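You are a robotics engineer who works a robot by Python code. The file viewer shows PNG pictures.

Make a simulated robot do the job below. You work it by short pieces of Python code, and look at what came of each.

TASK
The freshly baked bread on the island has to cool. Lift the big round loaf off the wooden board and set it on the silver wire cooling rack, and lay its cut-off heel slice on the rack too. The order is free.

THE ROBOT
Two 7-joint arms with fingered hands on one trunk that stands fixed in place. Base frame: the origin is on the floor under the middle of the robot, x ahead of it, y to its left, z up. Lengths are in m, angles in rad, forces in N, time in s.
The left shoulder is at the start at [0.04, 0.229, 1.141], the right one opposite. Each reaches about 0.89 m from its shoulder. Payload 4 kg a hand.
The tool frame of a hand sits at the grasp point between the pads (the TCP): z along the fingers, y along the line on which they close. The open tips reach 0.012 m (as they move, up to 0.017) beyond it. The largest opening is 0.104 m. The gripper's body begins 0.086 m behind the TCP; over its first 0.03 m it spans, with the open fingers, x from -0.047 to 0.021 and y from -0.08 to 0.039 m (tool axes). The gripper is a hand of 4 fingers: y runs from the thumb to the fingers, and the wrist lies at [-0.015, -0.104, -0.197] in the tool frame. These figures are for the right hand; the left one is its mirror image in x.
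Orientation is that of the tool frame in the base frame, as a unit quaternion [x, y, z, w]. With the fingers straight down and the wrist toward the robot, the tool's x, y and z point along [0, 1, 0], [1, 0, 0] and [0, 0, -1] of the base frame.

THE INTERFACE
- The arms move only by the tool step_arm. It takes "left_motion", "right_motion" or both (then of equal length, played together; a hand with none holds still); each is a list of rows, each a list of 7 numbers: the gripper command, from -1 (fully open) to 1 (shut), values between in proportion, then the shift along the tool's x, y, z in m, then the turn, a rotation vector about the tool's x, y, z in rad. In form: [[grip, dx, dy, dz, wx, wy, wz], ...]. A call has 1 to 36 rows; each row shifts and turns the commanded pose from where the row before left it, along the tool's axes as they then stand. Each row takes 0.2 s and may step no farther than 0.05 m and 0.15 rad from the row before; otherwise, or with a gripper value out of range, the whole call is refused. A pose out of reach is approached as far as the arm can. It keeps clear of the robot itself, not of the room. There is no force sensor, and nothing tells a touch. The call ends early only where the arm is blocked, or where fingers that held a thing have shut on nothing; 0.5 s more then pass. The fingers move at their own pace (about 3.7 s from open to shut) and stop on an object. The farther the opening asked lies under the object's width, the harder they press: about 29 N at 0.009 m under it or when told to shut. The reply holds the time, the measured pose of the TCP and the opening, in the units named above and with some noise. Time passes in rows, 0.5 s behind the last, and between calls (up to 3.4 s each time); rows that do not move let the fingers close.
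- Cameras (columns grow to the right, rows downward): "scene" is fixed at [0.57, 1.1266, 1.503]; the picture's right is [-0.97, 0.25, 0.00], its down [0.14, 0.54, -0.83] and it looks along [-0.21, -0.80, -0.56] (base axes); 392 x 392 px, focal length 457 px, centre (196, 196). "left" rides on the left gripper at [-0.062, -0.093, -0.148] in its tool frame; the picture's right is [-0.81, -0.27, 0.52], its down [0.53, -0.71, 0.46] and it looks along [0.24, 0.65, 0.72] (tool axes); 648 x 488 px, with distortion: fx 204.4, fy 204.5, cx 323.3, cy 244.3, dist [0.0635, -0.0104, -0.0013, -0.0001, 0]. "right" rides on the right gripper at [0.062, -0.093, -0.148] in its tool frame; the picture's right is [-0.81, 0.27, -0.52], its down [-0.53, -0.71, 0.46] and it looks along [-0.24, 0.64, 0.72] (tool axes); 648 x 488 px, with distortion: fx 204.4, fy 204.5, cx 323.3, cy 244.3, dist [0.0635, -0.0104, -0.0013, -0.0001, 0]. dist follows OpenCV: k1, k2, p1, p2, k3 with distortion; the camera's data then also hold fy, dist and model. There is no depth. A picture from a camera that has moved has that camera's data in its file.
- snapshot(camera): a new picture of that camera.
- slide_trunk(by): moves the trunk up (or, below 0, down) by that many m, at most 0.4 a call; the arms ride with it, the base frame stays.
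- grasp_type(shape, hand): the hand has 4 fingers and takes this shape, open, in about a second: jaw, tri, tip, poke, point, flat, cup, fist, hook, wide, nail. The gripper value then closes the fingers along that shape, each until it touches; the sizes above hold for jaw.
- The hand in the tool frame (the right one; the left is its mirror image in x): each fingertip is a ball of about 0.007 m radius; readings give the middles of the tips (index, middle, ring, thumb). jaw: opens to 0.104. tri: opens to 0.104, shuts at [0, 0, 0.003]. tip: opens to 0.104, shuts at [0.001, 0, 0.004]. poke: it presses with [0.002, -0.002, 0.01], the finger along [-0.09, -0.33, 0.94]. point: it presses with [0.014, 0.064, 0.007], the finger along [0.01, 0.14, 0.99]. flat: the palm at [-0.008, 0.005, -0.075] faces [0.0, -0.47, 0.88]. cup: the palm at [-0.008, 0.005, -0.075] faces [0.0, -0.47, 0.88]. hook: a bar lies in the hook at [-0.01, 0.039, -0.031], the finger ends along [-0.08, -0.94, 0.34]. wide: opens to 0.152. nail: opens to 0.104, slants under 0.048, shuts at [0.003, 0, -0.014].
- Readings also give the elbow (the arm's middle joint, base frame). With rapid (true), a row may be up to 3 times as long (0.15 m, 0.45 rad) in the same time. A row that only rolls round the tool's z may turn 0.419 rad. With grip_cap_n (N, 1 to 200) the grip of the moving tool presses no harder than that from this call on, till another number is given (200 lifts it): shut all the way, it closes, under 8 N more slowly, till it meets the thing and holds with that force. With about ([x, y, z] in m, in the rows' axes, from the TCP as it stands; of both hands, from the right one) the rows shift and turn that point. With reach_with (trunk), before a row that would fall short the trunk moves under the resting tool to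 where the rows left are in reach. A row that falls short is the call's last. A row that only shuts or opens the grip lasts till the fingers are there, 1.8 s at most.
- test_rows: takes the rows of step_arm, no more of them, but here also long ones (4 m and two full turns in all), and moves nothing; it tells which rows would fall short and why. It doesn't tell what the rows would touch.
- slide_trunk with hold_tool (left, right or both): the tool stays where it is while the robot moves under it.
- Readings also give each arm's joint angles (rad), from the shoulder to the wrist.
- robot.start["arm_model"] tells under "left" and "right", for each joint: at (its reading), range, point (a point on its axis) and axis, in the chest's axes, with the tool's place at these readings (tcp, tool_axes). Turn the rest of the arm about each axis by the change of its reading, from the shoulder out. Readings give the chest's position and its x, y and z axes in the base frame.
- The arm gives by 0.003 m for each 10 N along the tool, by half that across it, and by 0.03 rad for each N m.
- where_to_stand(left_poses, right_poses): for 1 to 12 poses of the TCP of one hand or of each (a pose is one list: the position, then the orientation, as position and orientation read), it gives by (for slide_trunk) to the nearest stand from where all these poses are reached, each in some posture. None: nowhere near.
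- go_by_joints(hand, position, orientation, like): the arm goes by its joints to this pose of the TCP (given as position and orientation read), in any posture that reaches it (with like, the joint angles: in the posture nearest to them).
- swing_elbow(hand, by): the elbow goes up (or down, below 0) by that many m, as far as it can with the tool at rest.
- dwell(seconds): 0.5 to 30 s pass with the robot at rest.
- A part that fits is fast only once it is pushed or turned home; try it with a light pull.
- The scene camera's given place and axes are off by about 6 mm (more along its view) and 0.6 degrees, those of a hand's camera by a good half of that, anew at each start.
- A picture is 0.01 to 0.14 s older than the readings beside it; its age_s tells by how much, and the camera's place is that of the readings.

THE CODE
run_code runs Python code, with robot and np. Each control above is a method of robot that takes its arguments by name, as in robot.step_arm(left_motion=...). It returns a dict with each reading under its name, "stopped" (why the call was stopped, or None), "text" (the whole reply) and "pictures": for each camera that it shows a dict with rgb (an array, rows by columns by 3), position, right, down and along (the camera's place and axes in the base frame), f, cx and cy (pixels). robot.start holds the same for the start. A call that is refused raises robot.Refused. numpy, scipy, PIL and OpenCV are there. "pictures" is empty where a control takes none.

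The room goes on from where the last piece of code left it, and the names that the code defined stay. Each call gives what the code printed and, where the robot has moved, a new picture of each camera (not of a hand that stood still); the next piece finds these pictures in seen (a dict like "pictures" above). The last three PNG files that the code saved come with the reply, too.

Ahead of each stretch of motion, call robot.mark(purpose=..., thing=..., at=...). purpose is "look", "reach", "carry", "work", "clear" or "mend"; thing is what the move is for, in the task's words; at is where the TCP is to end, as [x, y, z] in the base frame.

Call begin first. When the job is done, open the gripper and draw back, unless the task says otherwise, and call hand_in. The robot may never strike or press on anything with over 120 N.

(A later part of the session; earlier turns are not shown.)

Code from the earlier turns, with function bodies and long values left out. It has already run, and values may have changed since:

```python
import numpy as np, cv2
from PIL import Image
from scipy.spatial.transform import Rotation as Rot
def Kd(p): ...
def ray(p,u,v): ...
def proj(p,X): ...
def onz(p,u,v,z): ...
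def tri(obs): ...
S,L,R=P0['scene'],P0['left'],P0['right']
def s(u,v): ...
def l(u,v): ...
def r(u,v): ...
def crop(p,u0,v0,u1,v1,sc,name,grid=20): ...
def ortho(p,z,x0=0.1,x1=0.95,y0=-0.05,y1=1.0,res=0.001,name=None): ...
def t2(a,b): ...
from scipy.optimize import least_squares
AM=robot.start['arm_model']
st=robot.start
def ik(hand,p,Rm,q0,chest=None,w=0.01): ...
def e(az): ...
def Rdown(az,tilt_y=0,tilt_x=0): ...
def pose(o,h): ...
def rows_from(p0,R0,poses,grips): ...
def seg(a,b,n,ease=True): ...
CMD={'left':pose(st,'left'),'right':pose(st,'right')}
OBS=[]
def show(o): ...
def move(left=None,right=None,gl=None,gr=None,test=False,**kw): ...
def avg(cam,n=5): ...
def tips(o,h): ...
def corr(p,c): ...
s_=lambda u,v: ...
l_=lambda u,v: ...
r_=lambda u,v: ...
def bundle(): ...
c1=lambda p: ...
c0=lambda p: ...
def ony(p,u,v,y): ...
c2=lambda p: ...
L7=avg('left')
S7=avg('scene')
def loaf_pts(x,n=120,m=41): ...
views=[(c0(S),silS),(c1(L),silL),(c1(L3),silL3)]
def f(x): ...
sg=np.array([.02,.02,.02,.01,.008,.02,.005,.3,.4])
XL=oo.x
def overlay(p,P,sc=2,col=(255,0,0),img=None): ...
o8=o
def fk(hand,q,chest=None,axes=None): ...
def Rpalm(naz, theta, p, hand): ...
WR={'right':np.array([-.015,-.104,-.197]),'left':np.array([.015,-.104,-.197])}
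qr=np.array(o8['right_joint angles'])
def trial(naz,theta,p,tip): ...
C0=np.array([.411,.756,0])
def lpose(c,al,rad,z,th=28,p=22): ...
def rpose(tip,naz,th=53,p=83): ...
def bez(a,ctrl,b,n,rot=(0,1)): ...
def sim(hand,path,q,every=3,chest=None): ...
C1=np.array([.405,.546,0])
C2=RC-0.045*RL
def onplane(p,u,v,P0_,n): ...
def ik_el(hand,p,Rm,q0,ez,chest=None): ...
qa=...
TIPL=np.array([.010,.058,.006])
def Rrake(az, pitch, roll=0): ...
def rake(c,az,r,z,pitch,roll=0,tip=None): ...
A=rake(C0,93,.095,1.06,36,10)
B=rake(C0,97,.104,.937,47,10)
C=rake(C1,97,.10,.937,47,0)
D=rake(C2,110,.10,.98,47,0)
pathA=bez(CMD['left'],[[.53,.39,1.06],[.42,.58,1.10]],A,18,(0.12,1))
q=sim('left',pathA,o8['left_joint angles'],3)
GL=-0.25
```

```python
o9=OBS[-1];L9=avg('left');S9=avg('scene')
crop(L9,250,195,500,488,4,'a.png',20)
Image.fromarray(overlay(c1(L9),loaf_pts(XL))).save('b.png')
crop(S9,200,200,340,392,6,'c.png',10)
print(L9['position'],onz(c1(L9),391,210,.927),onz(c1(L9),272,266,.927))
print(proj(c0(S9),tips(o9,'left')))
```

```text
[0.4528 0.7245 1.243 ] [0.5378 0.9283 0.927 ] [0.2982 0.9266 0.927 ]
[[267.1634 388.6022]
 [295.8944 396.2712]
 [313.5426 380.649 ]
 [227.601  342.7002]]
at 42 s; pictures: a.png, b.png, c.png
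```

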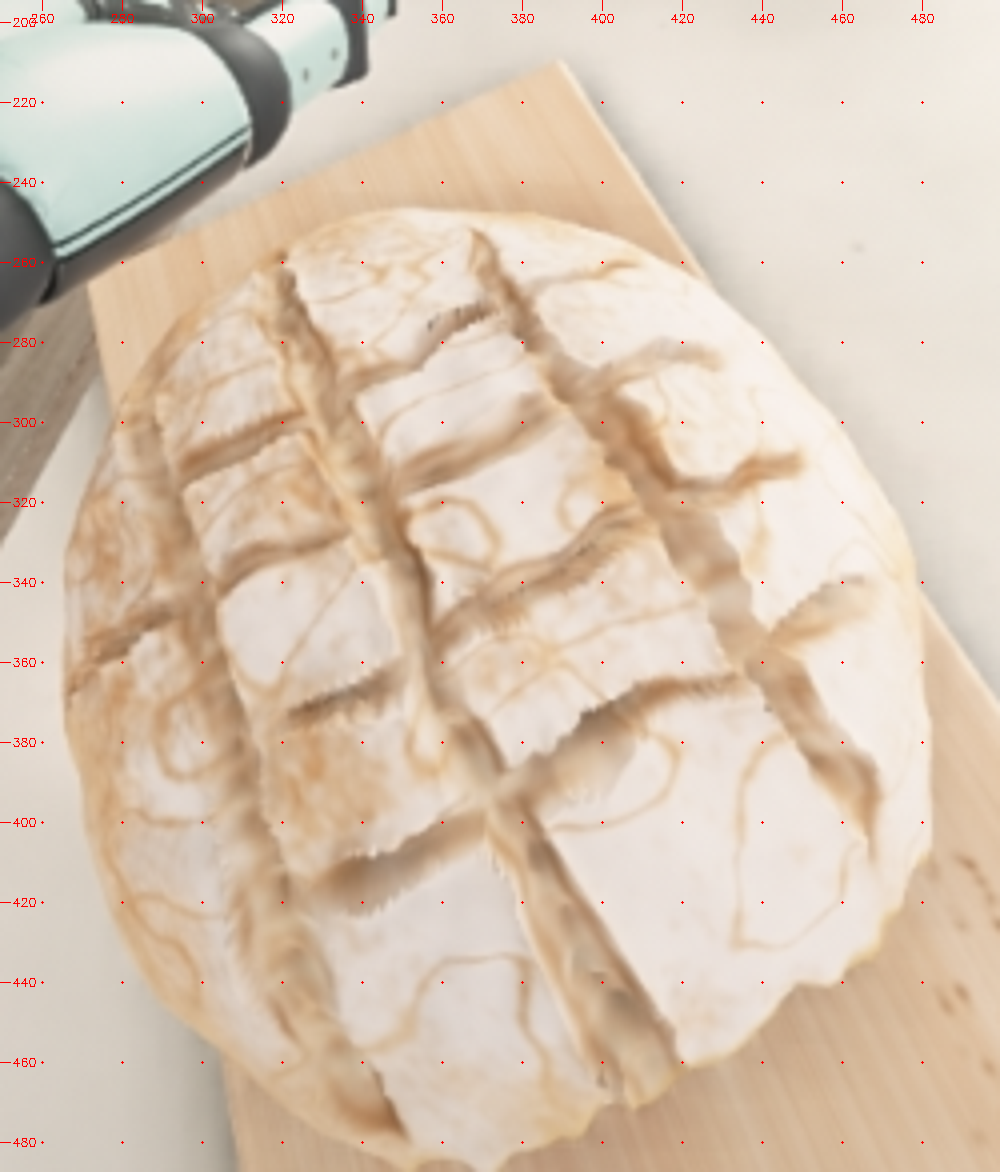

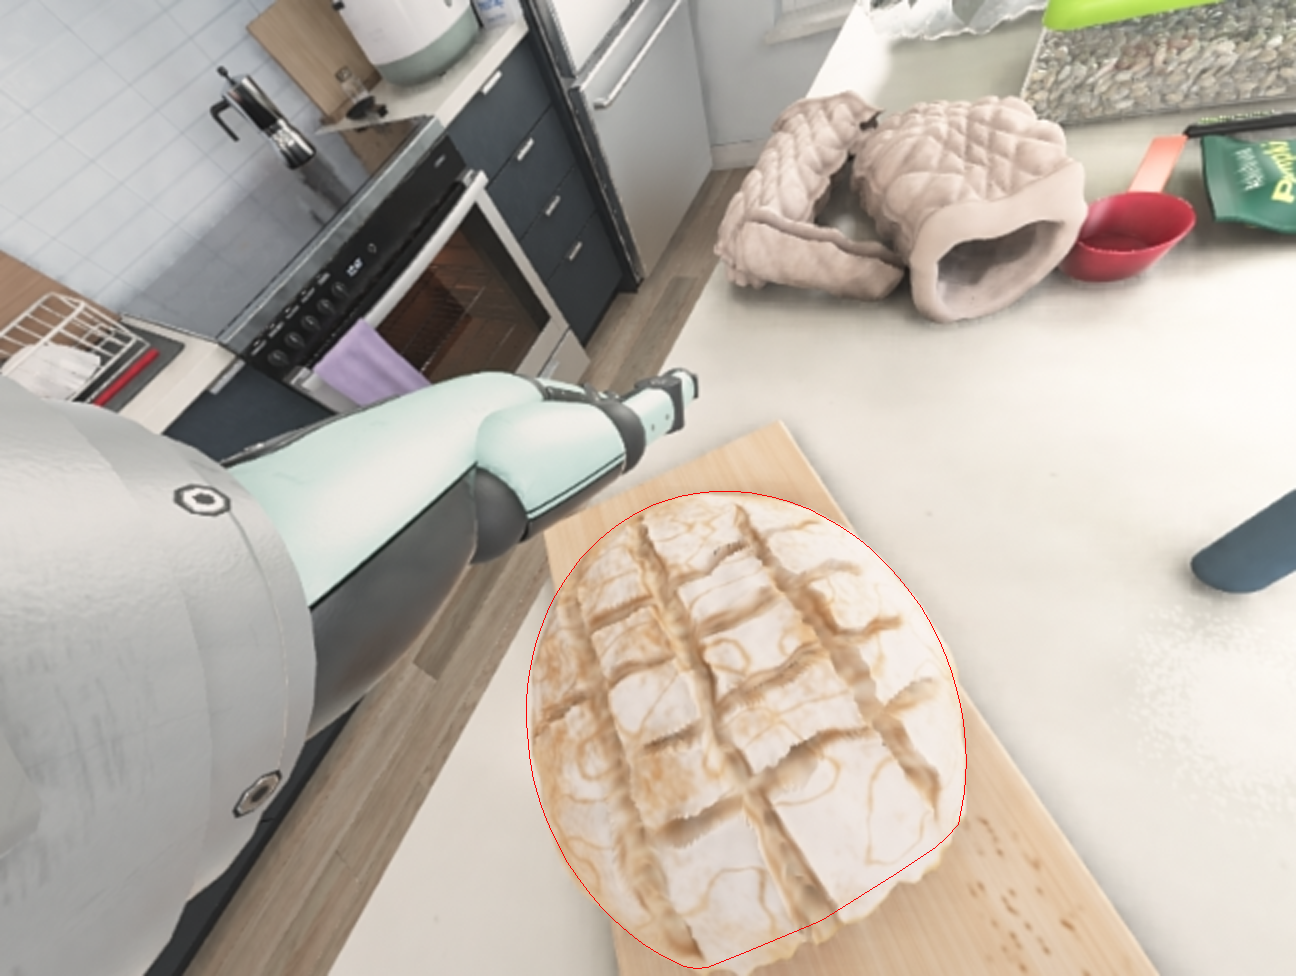

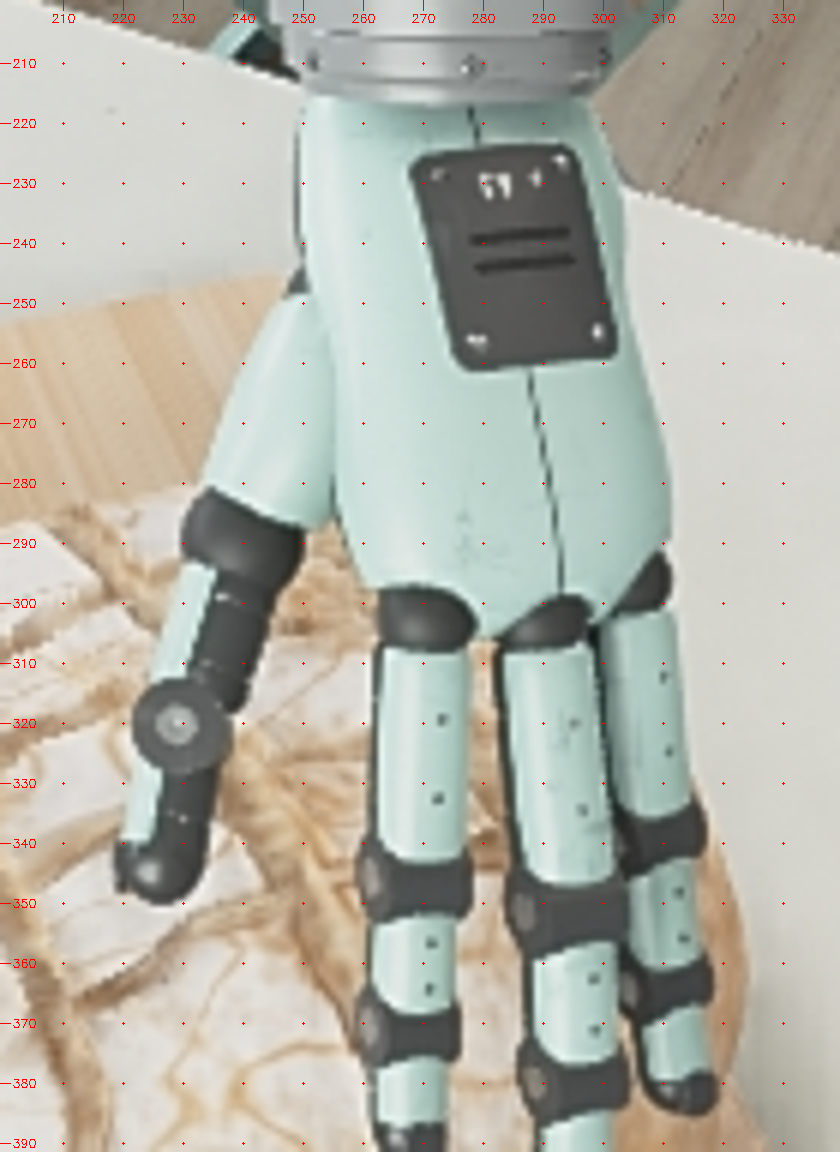

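```python
silL9=np.array([(355,246.5),(383,247.5),(405,254),(423,263),(445,288),(463,311),(477,335),(482,380),(330,251),(314,262),(298,273),(286,287),(277,303),(267,329),(265.5,360),(270,396),(279,425),(293,449),(310,464)])+.5
views.append((c1(L9),silL9))
oo=least_squares(f,XL,diff_step=2e-3,x_scale=sg);XL=oo.x;print(XL,np.sqrt(np.mean(oo.fun**2)))
C0=np.array([XL[0],XL[1],0])
TIPL=np.array([.009,.080,.004])
A2=rake(C0,95,.136,1.0,46,10)
w=A2[0]+A2[1]@WR['left'];print(w,np.linalg.norm(w-[.055,.229,1.141]))
GL=0.95
o=move(left=seg(CMD['left'],A2,6),gl=GL)
```

```text
[0.4106 0.7544 0.1203 0.1179 0.961  0.0704 0.0431 2.3423 2.19  ] 1.2937495659041935
[0.3599 0.7727 1.243 ] 0.6315998944299059
t 45.6 stopped None
left [0.4074 0.8148 1.0288] err [-0.0018 -0.0008 -0.0007] rot err [-0.0018  0.0014 -0.0012] w 0.0328 elbow [0.1339, 0.5619, 1.1334]
   q [1.213, 1.353, -0.532, 0.812, 0.84, -1.648, 0.942] tips [[-0.0184, 0.0877, -0.0156], [0.0099, 0.0603, 0.0082], [0.0359, 0.0868, -0.0138], [-0.0516, 0.0404, -0.0354]]
right [0.4772 0.051  1.1942] err [-0.0009 -0.0009  0.0001] rot err [0. 0. 0.] w 0.1037 elbow [0.3366, -0.2725, 1.3183]
   q [2.094, 0.208, -1.388, 1.691, -1.686, 1.742, -1.681] tips [[0.0052, 0.0583, 0.0031], [-0.0113, 0.0584, 0.0043], [-0.0279, 0.0588, -0.0003], [0.0002, -0.0586, 0.0019]]
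chest [0.0145, 0.0009, 1.1405] [0.0136, 0.0001, 0.9999]
at 46 s; pictures: scene, left
```

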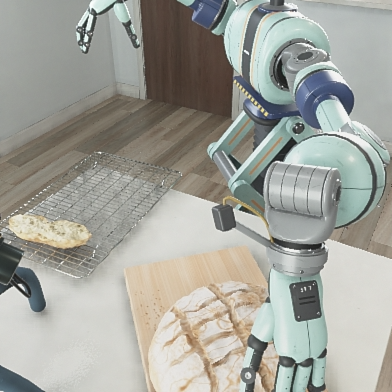

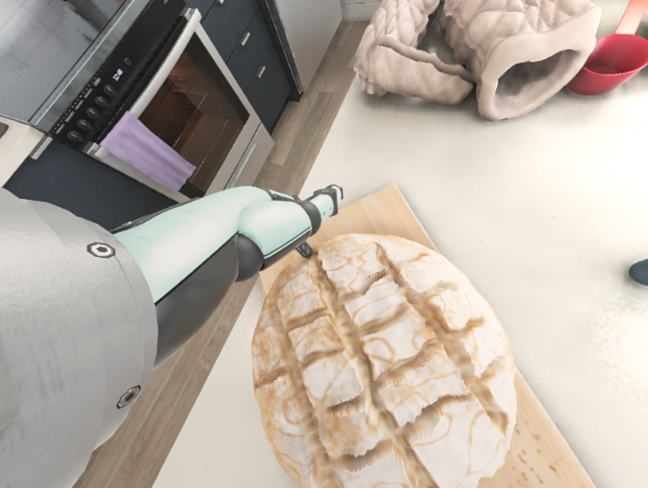

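```python
o=robot.snapshot(camera='left');print(o['text'])
L10=avg('left');S10=avg('scene')
crop(L10,200,160,400,330,6,'a.png',20);crop(S10,220,270,340,392,7,'b.png',10);
```

```text
taken
at 46 s; pictures: a.png, b.png
```

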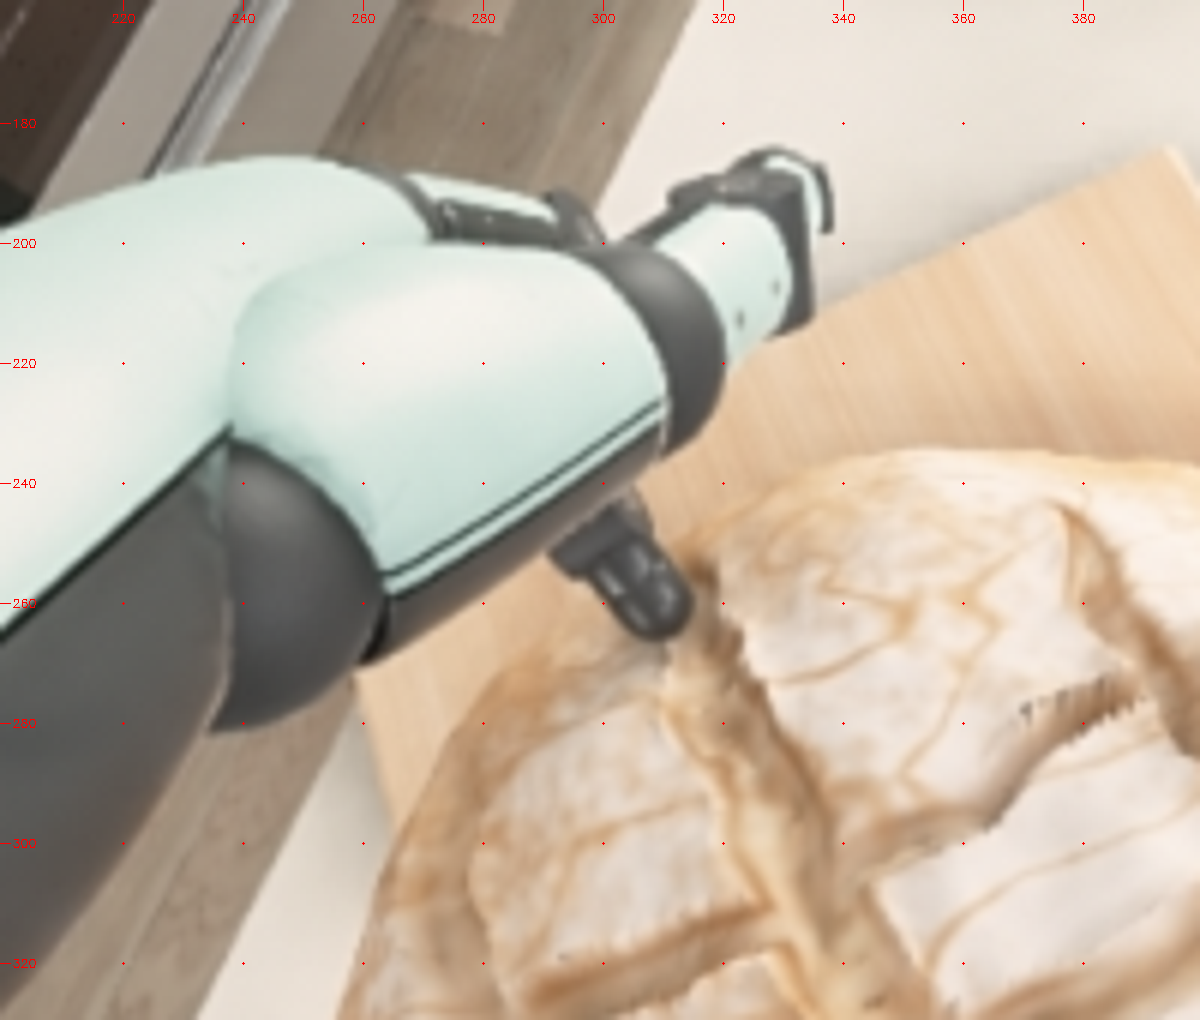

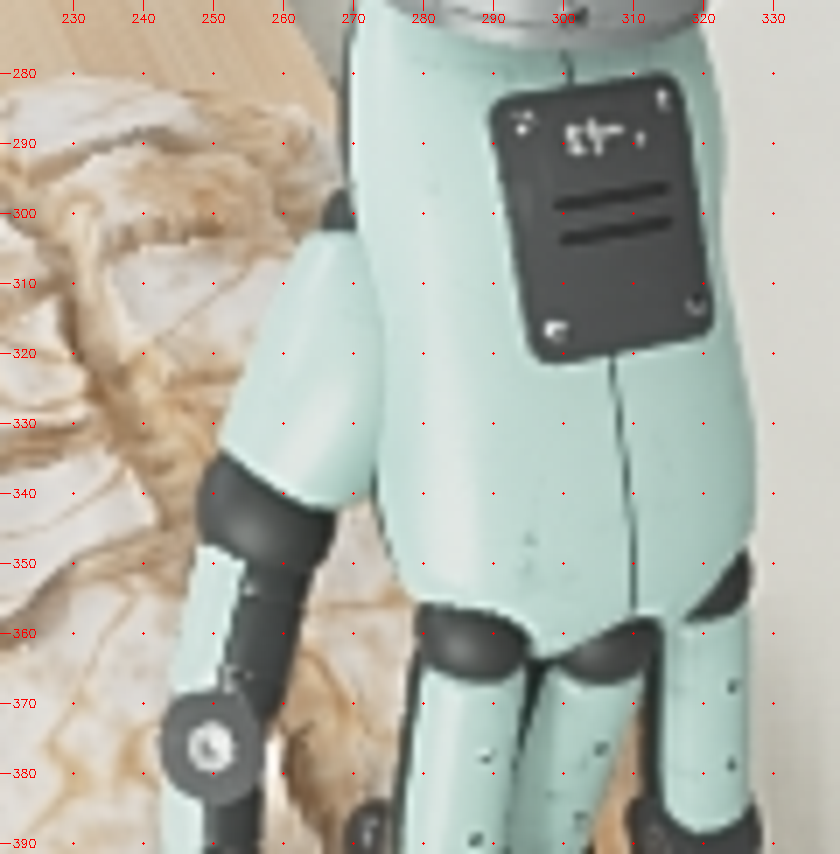

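```python
o=robot.dwell(seconds=1.0);show(o);o10=o
print(proj(c1(L10),tips(o,'left')));print(tips(o,'left')-C0)
```

```text
t 47.3 stopped None
left [0.4072 0.8148 1.0291] err [-0.002  -0.0008 -0.0004] rot err [-0.      0.0018  0.001 ] w 0.0015 elbow [0.1339, 0.5619, 1.1334]
   q [1.213, 1.353, -0.532, 0.813, 0.84, -1.648, 0.944] tips [[-0.0131, 0.0566, -0.0011], [0.01, 0.0639, 0.0073], [0.0337, 0.0579, 0.0017], [-0.054, 0.0411, -0.0345]]
right [0.477  0.0509 1.1943] err [-0.0011 -0.001   0.0002] rot err [0. 0. 0.] w 0.1037 elbow [0.3366, -0.2725, 1.3183]
   q [2.094, 0.208, -1.388, 1.691, -1.686, 1.742, -1.681] tips [[0.0052, 0.0583, 0.0031], [-0.0113, 0.0584, 0.0043], [-0.0279, 0.0588, -0.0003], [0.0002, -0.0586, 0.0019]]
chest [0.0143, 0.0007, 1.1405] [0.0134, -0.0001, 0.9999]
[[317.8687 230.6292]
 [303.6226 241.3634]
 [284.969  254.2998]
 [340.9899 195.3827]]
[[ 0.0075  0.1158  1.0153]
 [-0.0138  0.1183  1.0012]
 [-0.0379  0.1122  1.0042]
 [ 0.0418  0.1143  1.0583]]
at 47 s; pictures: scene, left
```

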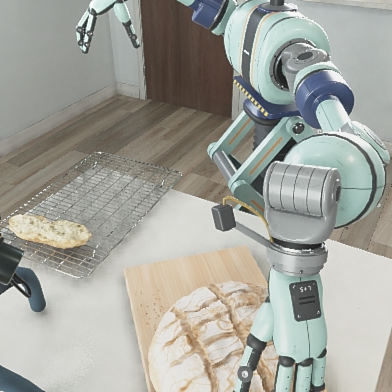

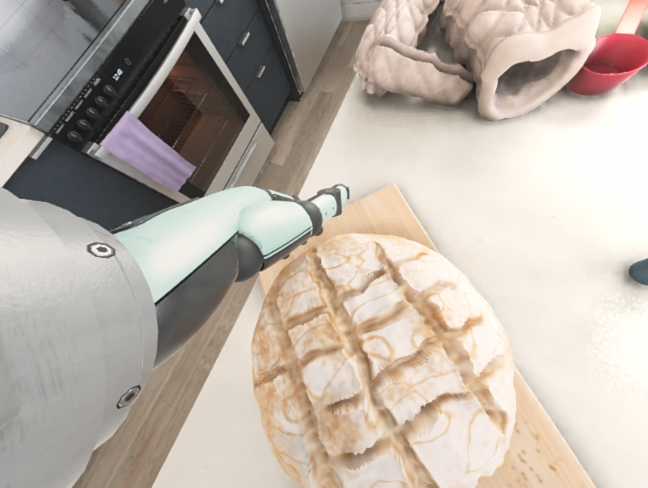

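```python
pl,Ml=pose(st,'left')
for uv,x in [((165,87),.033),((151,112),.037),((148.5,128),.036),((148.3,134.5),.0285)]:
    X=onplane(c0(S),uv[0]+.5,uv[1]+.5,pl+Ml[:,0]*x,Ml[:,0]);print('jaw ring',Ml.T@(X-pl))
pl,Ml=pose(o9,'left')
for uv in [(291,302),(294.5,352),(296,381)]:
    X=onplane(c0(S),uv[0]+.5,uv[1]+.5,pl+Ml@np.array([0,.0978,-.0111]),Ml@np.array([0,-np.sin(.8),np.cos(.8)]));print('cup middle',Ml.T@(X-pl))
pl,Ml=pose(o8,'left')
for uv,x in [((29,184),.033),((20,209),.036),((13,225),.037),((10,234),.037)]:
    X=onplane(c0(S),uv[0]+.5,uv[1]+.5,pl+Ml[:,0]*x,Ml[:,0]);print('open cup ring',Ml.T@(X-pl))
TIPL=np.array(o10['left_fingertips'][1])
B0=rake(C0,93,.134,.975,46,8);B=rake(C0,93,.127,.939,48,6)
C1=np.array([.405,.54,0]);C=rake(C1,95,.092,.938,74,2)
q=o10['left_joint angles']
for az in (95,105):
    D=rake(C2,az,.092,.975,74,2)
    q=o10['left_joint angles']
    for a,b in ((CMD['left'],B0),(B0,B),(B,C),(C,D)): q=sim('left',seg(a,b,8),q,4)
    print()
RCp=rpose([.413,.47,.919],97,50,82)
RD=rpose([*(C2+.07*e(-83))[:2],.955],97,50,82)
q=sim('right',seg(CMD['right'],RCp,12),qr,2);q=sim('right',seg(RCp,RD,8),q,2)
move(left=[B0,B,C,C,D],right=[CMD['right']]*3+[RCp,RD],gl=GL,gr=-1,test=True);
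```

```text
jaw ring [ 0.033   0.0305 -0.0791]
jaw ring [ 0.037   0.0552 -0.0423]
jaw ring [ 0.036   0.0607 -0.015 ]
jaw ring [0.0285 0.0606 0.0001]
cup middle [ 0.0117  0.0318 -0.0791]
cup middle [ 0.0119  0.0673 -0.0425]
cup middle [ 0.0114  0.0877 -0.0215]
open cup ring [ 0.033   0.0273 -0.0796]
open cup ring [ 0.036   0.0588 -0.0488]
open cup ring [ 0.037   0.0802 -0.0301]
open cup ring [ 0.037   0.0902 -0.0181]
3 [ 1.25  1.31 -0.55  0.73  0.79 -1.61  0.88] 0.0001 el [0.162 0.558 1.132] bulge [0.286 0.707 1.189] wr [0.365 0.781 1.231] tip [0.395 0.933 1.001]
7 [ 1.3   1.27 -0.57  0.63  0.75 -1.57  0.82] 0.0001 el [0.175 0.553 1.133] bulge [0.294 0.71  1.181] wr [0.369 0.789 1.218] tip [0.399 0.94  0.988]
3 [ 1.27  1.26 -0.57  0.61  0.77 -1.56  0.82] 0.0 el [0.178 0.552 1.128] bulge [0.297 0.711 1.169] wr [0.374 0.79  1.203] tip [0.399 0.937 0.969]
7 [ 1.24  1.25 -0.57  0.59  0.79 -1.55  0.82] 0.0 el [0.181 0.551 1.124] bulge [0.3   0.711 1.157] wr [0.378 0.791 1.187] tip [0.4   0.933 0.95 ]
3 [ 0.86  1.45 -0.51  1.09  1.3  -1.74  1.2 ] 0.0004 el [0.115 0.569 1.125] bulge [0.279 0.679 1.17 ] wr [0.379 0.726 1.2  ] tip [0.397 0.811 0.937]
7 [ 0.75  1.6  -0.58  1.41  1.73 -1.7   1.5 ] 0.0001 el [0.079 0.574 1.153] bulge [0.268 0.639 1.183] wr [0.38  0.66  1.201] tip [0.393 0.684 0.925]
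3 [ 0.96  1.29 -0.56  1.66  1.57 -1.9   1.97] 0.0001 el [0.162 0.555 1.096] bulge [0.349 0.537 1.173] wr [0.451 0.509 1.219] tip [0.463 0.533 0.944]
7 [ 1.22  0.9  -0.74  1.65  1.47 -1.99  2.3 ] 0.0001 el [0.278 0.487 1.08 ] bulge [0.439 0.414 1.178] wr [0.521 0.359 1.238] tip [0.534 0.382 0.962]

3 [ 1.25  1.31 -0.55  0.73  0.79 -1.61  0.88] 0.0001 el [0.162 0.558 1.132] bulge [0.286 0.707 1.189] wr [0.365 0.781 1.231] tip [0.395 0.933 1.001]
7 [ 1.3   1.27 -0.57  0.63  0.75 -1.57  0.82] 0.0001 el [0.175 0.553 1.133] bulge [0.294 0.71  1.181] wr [0.369 0.789 1.218] tip [0.399 0.94  0.988]
3 [ 1.27  1.26 -0.57  0.61  0.77 -1.56  0.82] 0.0 el [0.178 0.552 1.128] bulge [0.297 0.711 1.169] wr [0.374 0.79  1.203] tip [0.399 0.937 0.969]
7 [ 1.24  1.25 -0.57  0.59  0.79 -1.55  0.82] 0.0 el [0.181 0.551 1.124] bulge [0.3   0.711 1.157] wr [0.378 0.791 1.187] tip [0.4   0.933 0.95 ]
3 [ 0.86  1.45 -0.51  1.09  1.3  -1.74  1.2 ] 0.0004 el [0.115 0.569 1.125] bulge [0.279 0.679 1.17 ] wr [0.379 0.726 1.2  ] tip [0.397 0.811 0.937]
7 [ 0.75  1.6  -0.58  1.41  1.73 -1.7   1.5 ] 0.0001 el [0.079 0.574 1.153] bulge [0.268 0.639 1.183] wr [0.38  0.66  1.201] tip [0.393 0.684 0.925]
3 [ 0.93  1.32 -0.55  1.7   1.59 -1.86  2.07] 0.0002 el [0.151 0.559 1.101] bulge [0.338 0.536 1.175] wr [0.44  0.507 1.219] tip [0.451 0.531 0.944]
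7 [ 1.18  0.93 -0.7   1.74  1.47 -1.99  2.52] 0.0001 el [0.269 0.493 1.074] bulge [0.423 0.412 1.176] wr [0.501 0.353 1.238] tip [0.509 0.378 0.962]

1 [ 2.02  0.13 -1.35  1.58 -1.61  1.69 -1.5 ] 0.0 el [ 0.367 -0.244  1.291] bulge [ 0.396 -0.054  1.353] wr [0.398 0.058 1.382] tip [0.579 0.075 1.174]
3 [ 1.88  0.05 -1.3   1.49 -1.54  1.56 -1.25] 0.0001 el [ 0.384 -0.216  1.249] bulge [ 0.423 -0.029  1.315] wr [0.428 0.081 1.348] tip [0.559 0.133 1.11 ]
5 [ 1.69 -0.03 -1.27  1.44 -1.54  1.33 -0.97] 0.0001 el [ 0.397 -0.191  1.185] bulge [ 0.441 -0.003  1.248] wr [0.449 0.106 1.283] tip [0.522 0.214 1.038]
7 [ 1.46 -0.12 -1.27  1.42 -1.64  1.01 -0.7 ] 0.0002 el [ 0.393 -0.16   1.109] bulge [0.438 0.03  1.162] wr [0.447 0.141 1.194] tip [0.478 0.31  0.978]
9 [ 1.25 -0.24 -1.29  1.34 -1.8   0.71 -0.47] 0.0002 el [ 0.368 -0.119  1.041] bulge [0.414 0.074 1.08 ] wr [0.425 0.185 1.109] tip [0.439 0.403 0.938]
11 [ 1.08 -0.36 -1.3   1.21 -1.92  0.49 -0.36] 0.0001 el [ 0.333 -0.079  0.999] bulge [0.385 0.115 1.025] wr [0.4   0.226 1.05 ] tip [0.413 0.47  0.919]
1 [ 1.09 -0.19 -1.26  1.37 -1.85  0.54 -0.38] 0.0001 el [ 0.354 -0.136  0.992] bulge [0.411 0.055 1.027] wr [0.429 0.165 1.057] tip [0.442 0.409 0.926]
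3 [ 1.09  0.03 -1.17  1.52 -1.67  0.62 -0.52] 0.0002 el [ 0.365 -0.212  0.987] bulge [ 0.442 -0.03   1.033] wr [0.471 0.076 1.068] tip [0.484 0.32  0.937]
5 [ 1.06  0.21 -1.05  1.58 -1.47  0.74 -0.71] 0.0002 el [ 0.36  -0.275  0.984] bulge [ 0.466 -0.111  1.038] wr [ 0.513 -0.013  1.078] tip [0.526 0.23  0.948]
7 [ 1.05  0.31 -0.95  1.56 -1.34  0.85 -0.84] 0.0001 el [ 0.354 -0.309  0.985] bulge [ 0.482 -0.164  1.044] wr [ 0.541 -0.074  1.086] tip [0.555 0.169 0.955]
every row is in reach
left fingertips at the last pose, as now bent (base frame): [[0.544, 0.335, 0.988], [0.522, 0.328, 0.976], [0.5, 0.322, 0.984], [0.579, 0.358, 1.024]]
right fingertips at the last pose, as now bent (base frame): [[0.563, 0.171, 1.013], [0.546, 0.172, 1.011], [0.53, 0.168, 1.008], [0.548, 0.126, 1.12]]
at 47 s; pictures: scene
```

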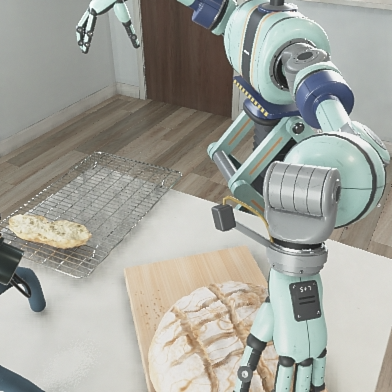

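```python
robot.mark(purpose='reach',thing='loaf',at=list(B[0]))
o=robot.grasp_type(shape='flat',hand='right');show(o)
MT=np.array(o['right_fingertips'][1])
Ba=rake(C0,94,.132,.988,46,9);Bb=rake(C0,93,.135,.970,47,8);Bc=rake(C0,93,.132,.952,48,7);Bd=rake(C0,93,.122,.941,50,6)
Be=rake(C0+[0,-.035,0],94,.10,.939,58,4)
pl_=[Ba,Bb,Bc,Bd]+seg(Bd,Be,12,False)
R1=rpose([.43,.385,.99],97,46,82)
pr_=bez(CMD['right'],[[.47,.16,1.17]],R1,16)
print(np.abs(np.array(rows_from(*CMD['right'],pr_,0))[:,1:]).max(0),np.linalg.norm(np.array(rows_from(*CMD['right'],pr_,0))[:,4:],axis=1).max())
q=sim('right',pr_,o['right_joint angles'],2)
move(left=pl_,right=pr_,gl=GL,gr=-1,test=True);
```

```text
t 48.2 stopped None
left [0.4073 0.8149 1.029 ] err [-0.0019 -0.0007 -0.0005] rot err [-0.      0.0018  0.001 ] w 0.0014 elbow [0.1339, 0.5619, 1.1334]
   q [1.213, 1.353, -0.532, 0.813, 0.84, -1.648, 0.944] tips [[-0.0131, 0.0566, -0.0011], [0.01, 0.0639, 0.0073], [0.0337, 0.0579, 0.0017], [-0.054, 0.0411, -0.0345]]
right [0.4771 0.0511 1.1943] err [-0.001  -0.0008  0.0002] rot err [-0.0014  0.0014 -0.    ] w 0.0 elbow [0.3366, -0.2725, 1.3183]
   q [2.094, 0.208, -1.388, 1.691, -1.684, 1.742, -1.681] tips [[0.0112, 0.0907, -0.0185], [-0.0093, 0.1028, -0.0157], [-0.0322, 0.092, -0.018], [0.0472, 0.0531, -0.0449]]
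chest [0.0144, 0.0008, 1.1405] [0.0135, 0.0001, 0.9999]
[0.0155 0.01   0.0272 0.108  0.1129 0.0735] 0.17269162405557434
1 [ 2.05  0.18 -1.35  1.62 -1.62  1.72 -1.58] 0.0 el [ 0.36  -0.262  1.302] bulge [ 0.391 -0.072  1.366] wr [0.393 0.039 1.395] tip [0.579 0.052 1.192]
3 [ 1.98  0.16 -1.31  1.54 -1.54  1.68 -1.44] 0.0 el [ 0.371 -0.254  1.282] bulge [ 0.412 -0.069  1.355] wr [0.419 0.04  1.391] tip [0.572 0.071 1.163]
5 [ 1.89  0.13 -1.26  1.49 -1.47  1.58 -1.25] 0.0001 el [ 0.383 -0.246  1.253] bulge [ 0.432 -0.066  1.331] wr [0.444 0.041 1.371] tip [0.557 0.104 1.127]
7 [ 1.76  0.11 -1.22  1.49 -1.44  1.42 -1.02] 0.0001 el [ 0.394 -0.239  1.213] bulge [ 0.447 -0.06   1.291] wr [0.461 0.047 1.333] tip [0.533 0.151 1.088]
9 [ 1.62  0.08 -1.21  1.53 -1.47  1.21 -0.78] 0.0001 el [ 0.401 -0.227  1.166] bulge [ 0.452 -0.045  1.238] wr [0.464 0.062 1.28 ] tip [0.503 0.211 1.052]
11 [ 1.49  0.02 -1.22  1.55 -1.57  0.98 -0.54] 0.0001 el [ 0.4   -0.208  1.117] bulge [ 0.445 -0.021  1.182] wr [0.453 0.087 1.221] tip [0.473 0.277 1.022]
13 [ 1.36 -0.05 -1.25  1.55 -1.73  0.78 -0.31] 0.0002 el [ 0.392 -0.181  1.074] bulge [0.429 0.009 1.131] wr [0.434 0.119 1.167] tip [0.448 0.339 1.002]
15 [ 1.26 -0.13 -1.26  1.52 -1.9   0.65 -0.13] 0.0002 el [ 0.378 -0.154  1.041] bulge [0.413 0.038 1.093] wr [0.416 0.147 1.129] tip [0.43  0.385 0.99 ]
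every row is in reach
left fingertips at the last pose, as now bent (base frame): [[0.424, 0.819, 0.951], [0.402, 0.819, 0.939], [0.379, 0.815, 0.946], [0.462, 0.825, 0.992]]
right fingertips at the last pose, as now bent (base frame): [[0.446, 0.378, 1.003], [0.426, 0.383, 0.99], [0.403, 0.377, 0.998], [0.48, 0.341, 1.034]]
at 48 s; pictures: scene, right
```

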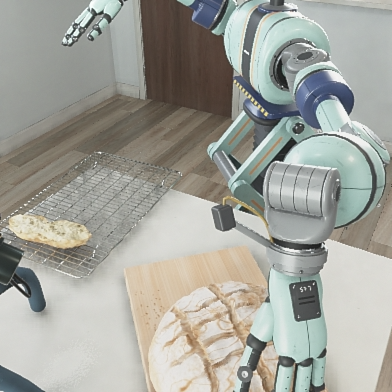

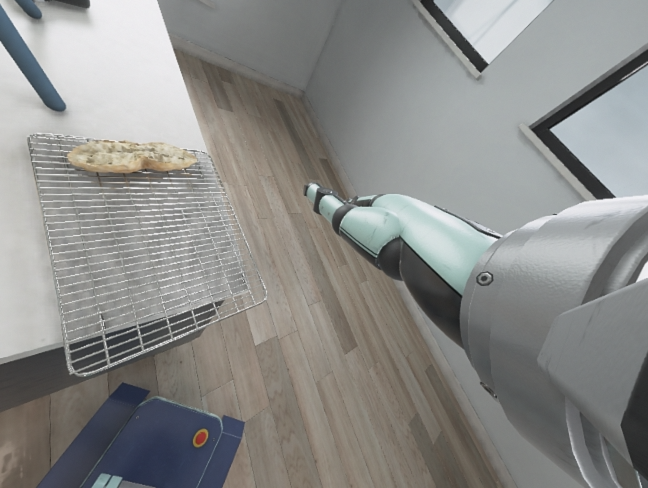

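```python
pl_=seg(CMD['left'],Ba,2,False)+seg(Ba,Bb,2,False)+seg(Bb,Bc,2,False)+seg(Bc,Bd,2,False)+seg(Bd,Be,11,False)
pr_=bez(CMD['right'],[[.47,.16,1.17]],R1,19)
robot.mark(purpose='reach',thing='loaf',at=list(Be[0]))
o=move(left=pl_,right=pr_,gl=GL,gr=-1)
print(tips(o,'left'))
```

```text
t 53.2 stopped None
left [0.4108 0.7685 0.9781] err [-0.0037  0.0005  0.0003] rot err [0.0028 0.0017 0.0085] w 0.0015 elbow [0.1515, 0.5579, 1.1224]
   q [1.171, 1.295, -0.562, 0.733, 0.962, -1.745, 0.932] tips [[-0.0145, 0.0568, -0.0005], [0.0085, 0.063, 0.0071], [0.0329, 0.0576, 0.001], [-0.054, 0.0411, -0.0345]]
right [0.4278 0.3667 1.0941] err [-0.0019 -0.0011  0.0011] rot err [-0.0046  0.0042  0.0109] w 0.0 elbow [0.3814, -0.1657, 1.1215]
   q [1.497, -0.084, -1.51, 1.52, -1.724, 0.394, -0.031] tips [[0.0112, 0.0959, -0.025], [-0.0108, 0.1056, -0.0197], [-0.0329, 0.0976, -0.0243], [0.0401, 0.0561, -0.0465]]
chest [0.0143, 0.0013, 1.1409] [0.0134, 0.0005, 0.9999]
[[0.4232 0.8192 0.9514]
 [0.4009 0.8191 0.9402]
 [0.3762 0.8155 0.9465]
 [0.4597 0.8253 0.9913]]
at 53 s; pictures: scene, right, left
```

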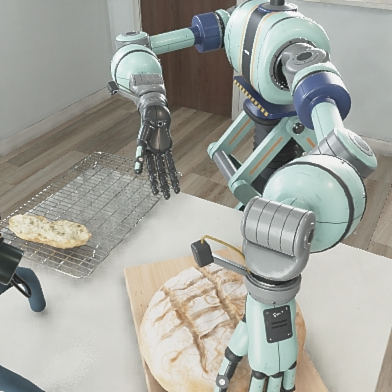

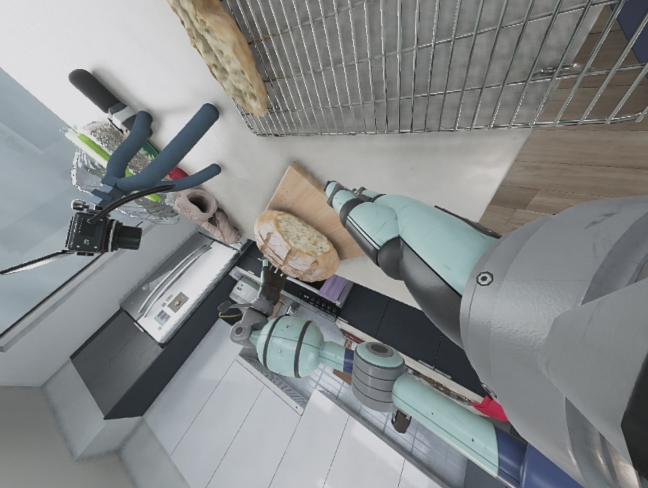

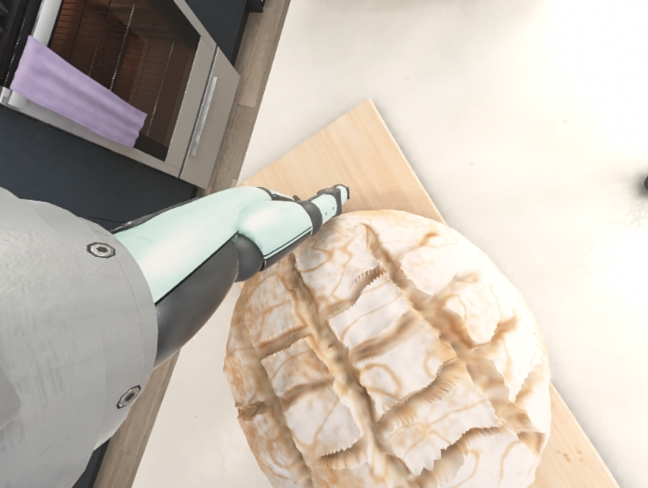

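```python
o11=OBS[-1];L11=avg('left');S11=avg('scene');R11=avg('right')
# texture of the loaf top from the reference views, to track its pose
def top_pts():
    cx,cy,a,b,ze,ht,hb,pt,pb=XL
    g=np.arange(-.1,.1,.002);X,Y=np.meshgrid(g,g);rr=np.hypot(X/a,Y/b);m=(rr<.8)&(Y>-0.085+X*.125)
    return np.stack([X[m],Y[m],ze+ht*(1-rr[m]**pt)**(1/pt)],1)
TP=top_pts()
def feat(p,s):
    a=p['rgb'].astype(np.float32);g=(a[...,0]-a[...,2])/(a.sum(2)+30)
    return cv2.GaussianBlur(g,(0,0),s)-cv2.GaussianBlur(g,(0,0),s*5)
def samp(F,uv):
    uv=np.nan_to_num(uv,nan=-50).astype(np.float32)-.5
    return cv2.remap(F,uv[None,:,0],uv[None,:,1],cv2.INTER_LINEAR)[0]
def place_pts(P,x):
    Rm=Rot.from_euler('z',x[2],degrees=True).as_matrix();return P@Rm.T+[x[0],x[1],x[3] if len(x)>3 else 0]
def track(p,ref,x0,span=(.03,.03,25),dz=0):
    v0=samp(feat(ref,1.5),proj(ref,TP+C0));F=feat(p,1.5);sub=slice(None,None,3)
    def sc(x,s=slice(None)):
        v=samp(F,proj(p,place_pts(TP[s],[*x,dz])));return float(v@v0[s]/np.linalg.norm(v)/np.linalg.norm(v0[s])+0)
    best=max(((sc([x0[0]+dx,x0[1]+dy,x0[2]+da],sub),x0[0]+dx,x0[1]+dy,x0[2]+da) for dx in np.arange(-span[0],span[0]+1e-6,.005) for dy in np.arange(-span[1],span[1]+1e-6,.005) for da in np.arange(-span[2],span[2]+1,5)))
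    from scipy.optimize import minimize
    b=np.array(best[1:]);r=minimize(lambda x:-sc(x),b,method='Nelder-Mead',options=dict(initial_simplex=[b,b+[.003,0,0],b+[0,.003,0],b+[0,0,3]]))
    return r.x,round(-r.fun,2)
print(track(c1(L11),c1(L9),[.42,.715,10]));print(track(c0(S11),c0(S7),[.42,.715,10]))
a=ortho(c0(S11),1.01,0.25,0.6,0.45,0.95,0.0005);b=ortho(c1(L11),1.0,0.25,0.6,0.45,0.95,0.0005)
Image.fromarray(np.vstack([a,b])).save('a.png')
def rect(p,target,fov=50,size=(1000,700),name=None):
    a=np.array(target)-p['position'];a/=np.linalg.norm(a);r=np.cross(a,[0,0,1]);r/=np.linalg.norm(r);d=np.cross(a,r)
    f=size[0]/2/np.tan(np.radians(fov/2));U,V=np.meshgrid(np.arange(size[0])-size[0]/2,np.arange(size[1])-size[1]/2)
    X=p['position']+a+U.reshape(-1,1)/f*r+V.reshape(-1,1)/f*d
    uv=np.nan_to_num(proj(p,X),nan=-50).astype(np.float32)-.5
    im=cv2.remap(p['rgb'],uv[:,0].reshape(U.shape),uv[:,1].reshape(U.shape),cv2.INTER_CUBIC)
    if name: Image.fromarray(im).save(name)
    return dict(rgb=im,position=p['position'],right=r,down=d,along=a,f=f,cx=size[0]/2,cy=size[1]/2)
V=rect(c2(R11),[.42,.6,.97],50,name='b.png');print(R11['position'])
print(onz(c1(L11),369,98,.927))
```

```text
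(array([0.415 , 0.708 , 2.4866]), np.float64(0.73))
(array([0.4145, 0.7068, 2.0486]), np.float64(0.64))
[0.4919 0.1998 1.1407]
[0.5371 0.93   0.927 ]
at 53 s; pictures: a.png, b.png
```

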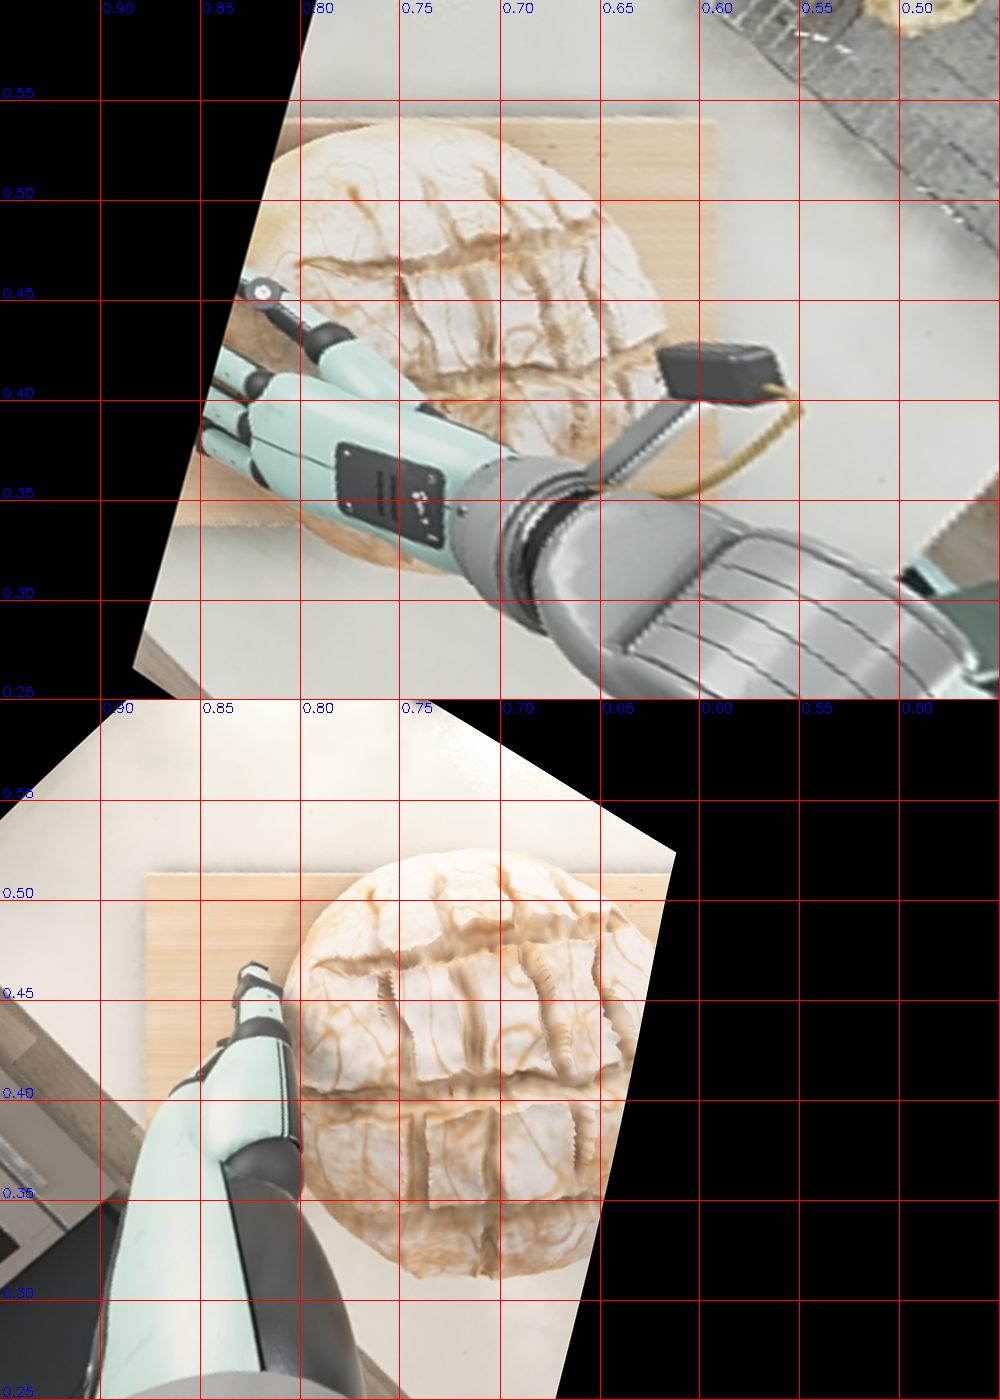

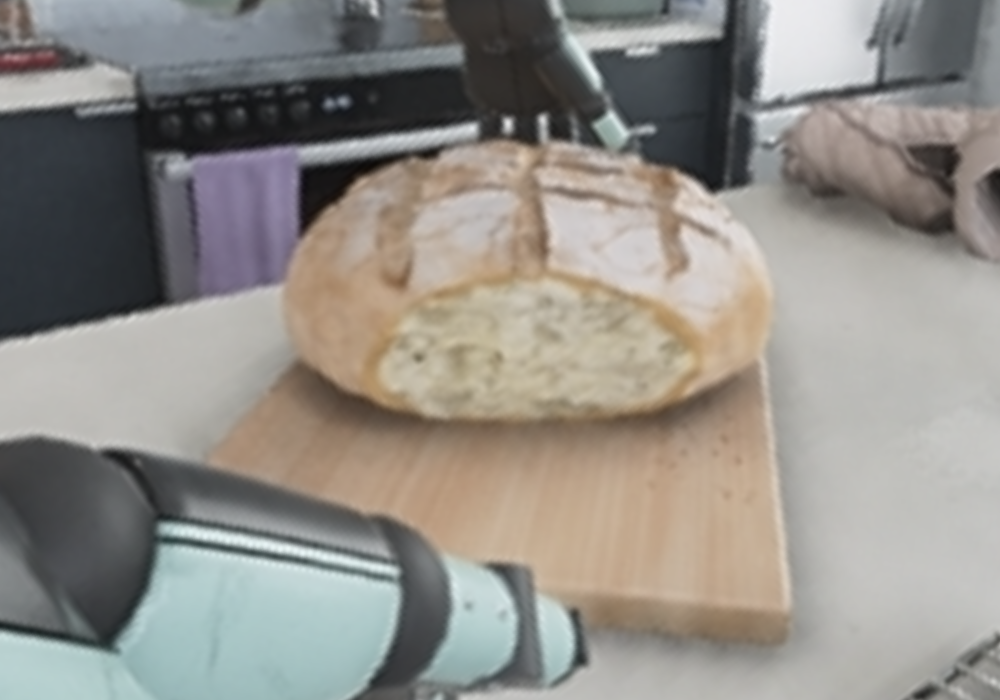

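```python
for uv in [(788,610),(786,641),(620,597),(620,628)]: print(ony(V,*uv,.5015))
for uv in [(450,420),(520,422),(600,419),(680,398),(530,273),(370,375),(705,355)]: print(onplane(V,*uv,np.array([.415,.7075,0])+.0925*e(-80.3),e(-80.3)))
Image.fromarray(overlay(V,place_pts(loaf_pts(XL)-C0,[.415,.7075,2.3]),1)).save('a.png')
MT=np.array(o11['right_fingertips'][1])
print(proj(c0(S11),tips(o11,'right')));crop(S11,120,130,200,210,10,'b.png',10)
C1=np.array([.418,.55,0]);C=rake(C1,97,.10,.938,74,2)
for y in (.47,.478,.485):
    RCp=rpose([.43,y,.922],99,51,78);print(y,RCp[0]+RCp[1]@WR['right'])
    move(left=[C],right=[RCp],gl=GL,gr=-1,test=True);sim('right',seg(CMD['right'],RCp,6),o11['right_joint angles'],6)
```

```text
[0.5346 0.5015 0.9258]
[0.5352 0.5015 0.9133]
[0.4792 0.5015 0.9239]
[0.4798 0.5015 0.9111]
[0.3956 0.6103 0.9303]
[0.4262 0.6156 0.9295]
[0.461  0.6215 0.9311]
[0.4952 0.6274 0.9415]
[0.4298 0.6162 0.9989]
[0.3617 0.6045 0.952 ]
[0.5045 0.629  0.962 ]
[[155.642  191.0314]
 [167.153  195.377 ]
 [177.0936 189.9762]
 [138.3469 170.404 ]]
0.47 [0.4083 0.2239 1.0419]
every row is in reach
left fingertips at the last pose, as now bent (base frame): [[0.428, 0.652, 0.949], [0.406, 0.649, 0.938], [0.382, 0.646, 0.947], [0.465, 0.671, 0.987]]
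right fingertips at the last pose, as now bent (base frame): [[0.449, 0.46, 0.932], [0.428, 0.469, 0.922], [0.404, 0.462, 0.925], [0.473, 0.423, 0.963]]
5 [ 1.35 -0.33 -1.61  1.19 -1.75  0.18 -0.18] 0.0005 el [ 0.363 -0.089  1.065] bulge [0.402 0.108 1.048] wr [0.408 0.223 1.042] tip [0.43  0.47  0.922]
0.478 [0.4083 0.2319 1.0419]
every row is in reach
left fingertips at the last pose, as now bent (base frame): [[0.428, 0.652, 0.949], [0.406, 0.649, 0.938], [0.382, 0.646, 0.947], [0.465, 0.671, 0.987]]
right fingertips at the last pose, as now bent (base frame): [[0.449, 0.468, 0.932], [0.428, 0.477, 0.922], [0.404, 0.47, 0.925], [0.473, 0.431, 0.963]]
5 [ 1.34 -0.35 -1.6   1.15 -1.69  0.19 -0.25] 0.0006 el [ 0.358 -0.081  1.063] bulge [0.4   0.116 1.047] wr [0.408 0.231 1.042] tip [0.43  0.478 0.922]
0.485 [0.4083 0.2389 1.0419]
every row is in reach
left fingertips at the last pose, as now bent (base frame): [[0.428, 0.652, 0.949], [0.406, 0.649, 0.938], [0.382, 0.646, 0.947], [0.465, 0.671, 0.987]]
right fingertips at the last pose, as now bent (base frame): [[0.449, 0.475, 0.932], [0.428, 0.484, 0.922], [0.404, 0.477, 0.925], [0.473, 0.438, 0.963]]
5 [ 1.32 -0.38 -1.58  1.11 -1.65  0.21 -0.32] 0.0007 el [ 0.354 -0.073  1.06 ] bulge [0.399 0.123 1.046] wr [0.407 0.238 1.042] tip [0.43  0.485 0.922]
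at 53 s; pictures: scene, a.png, b.png
```

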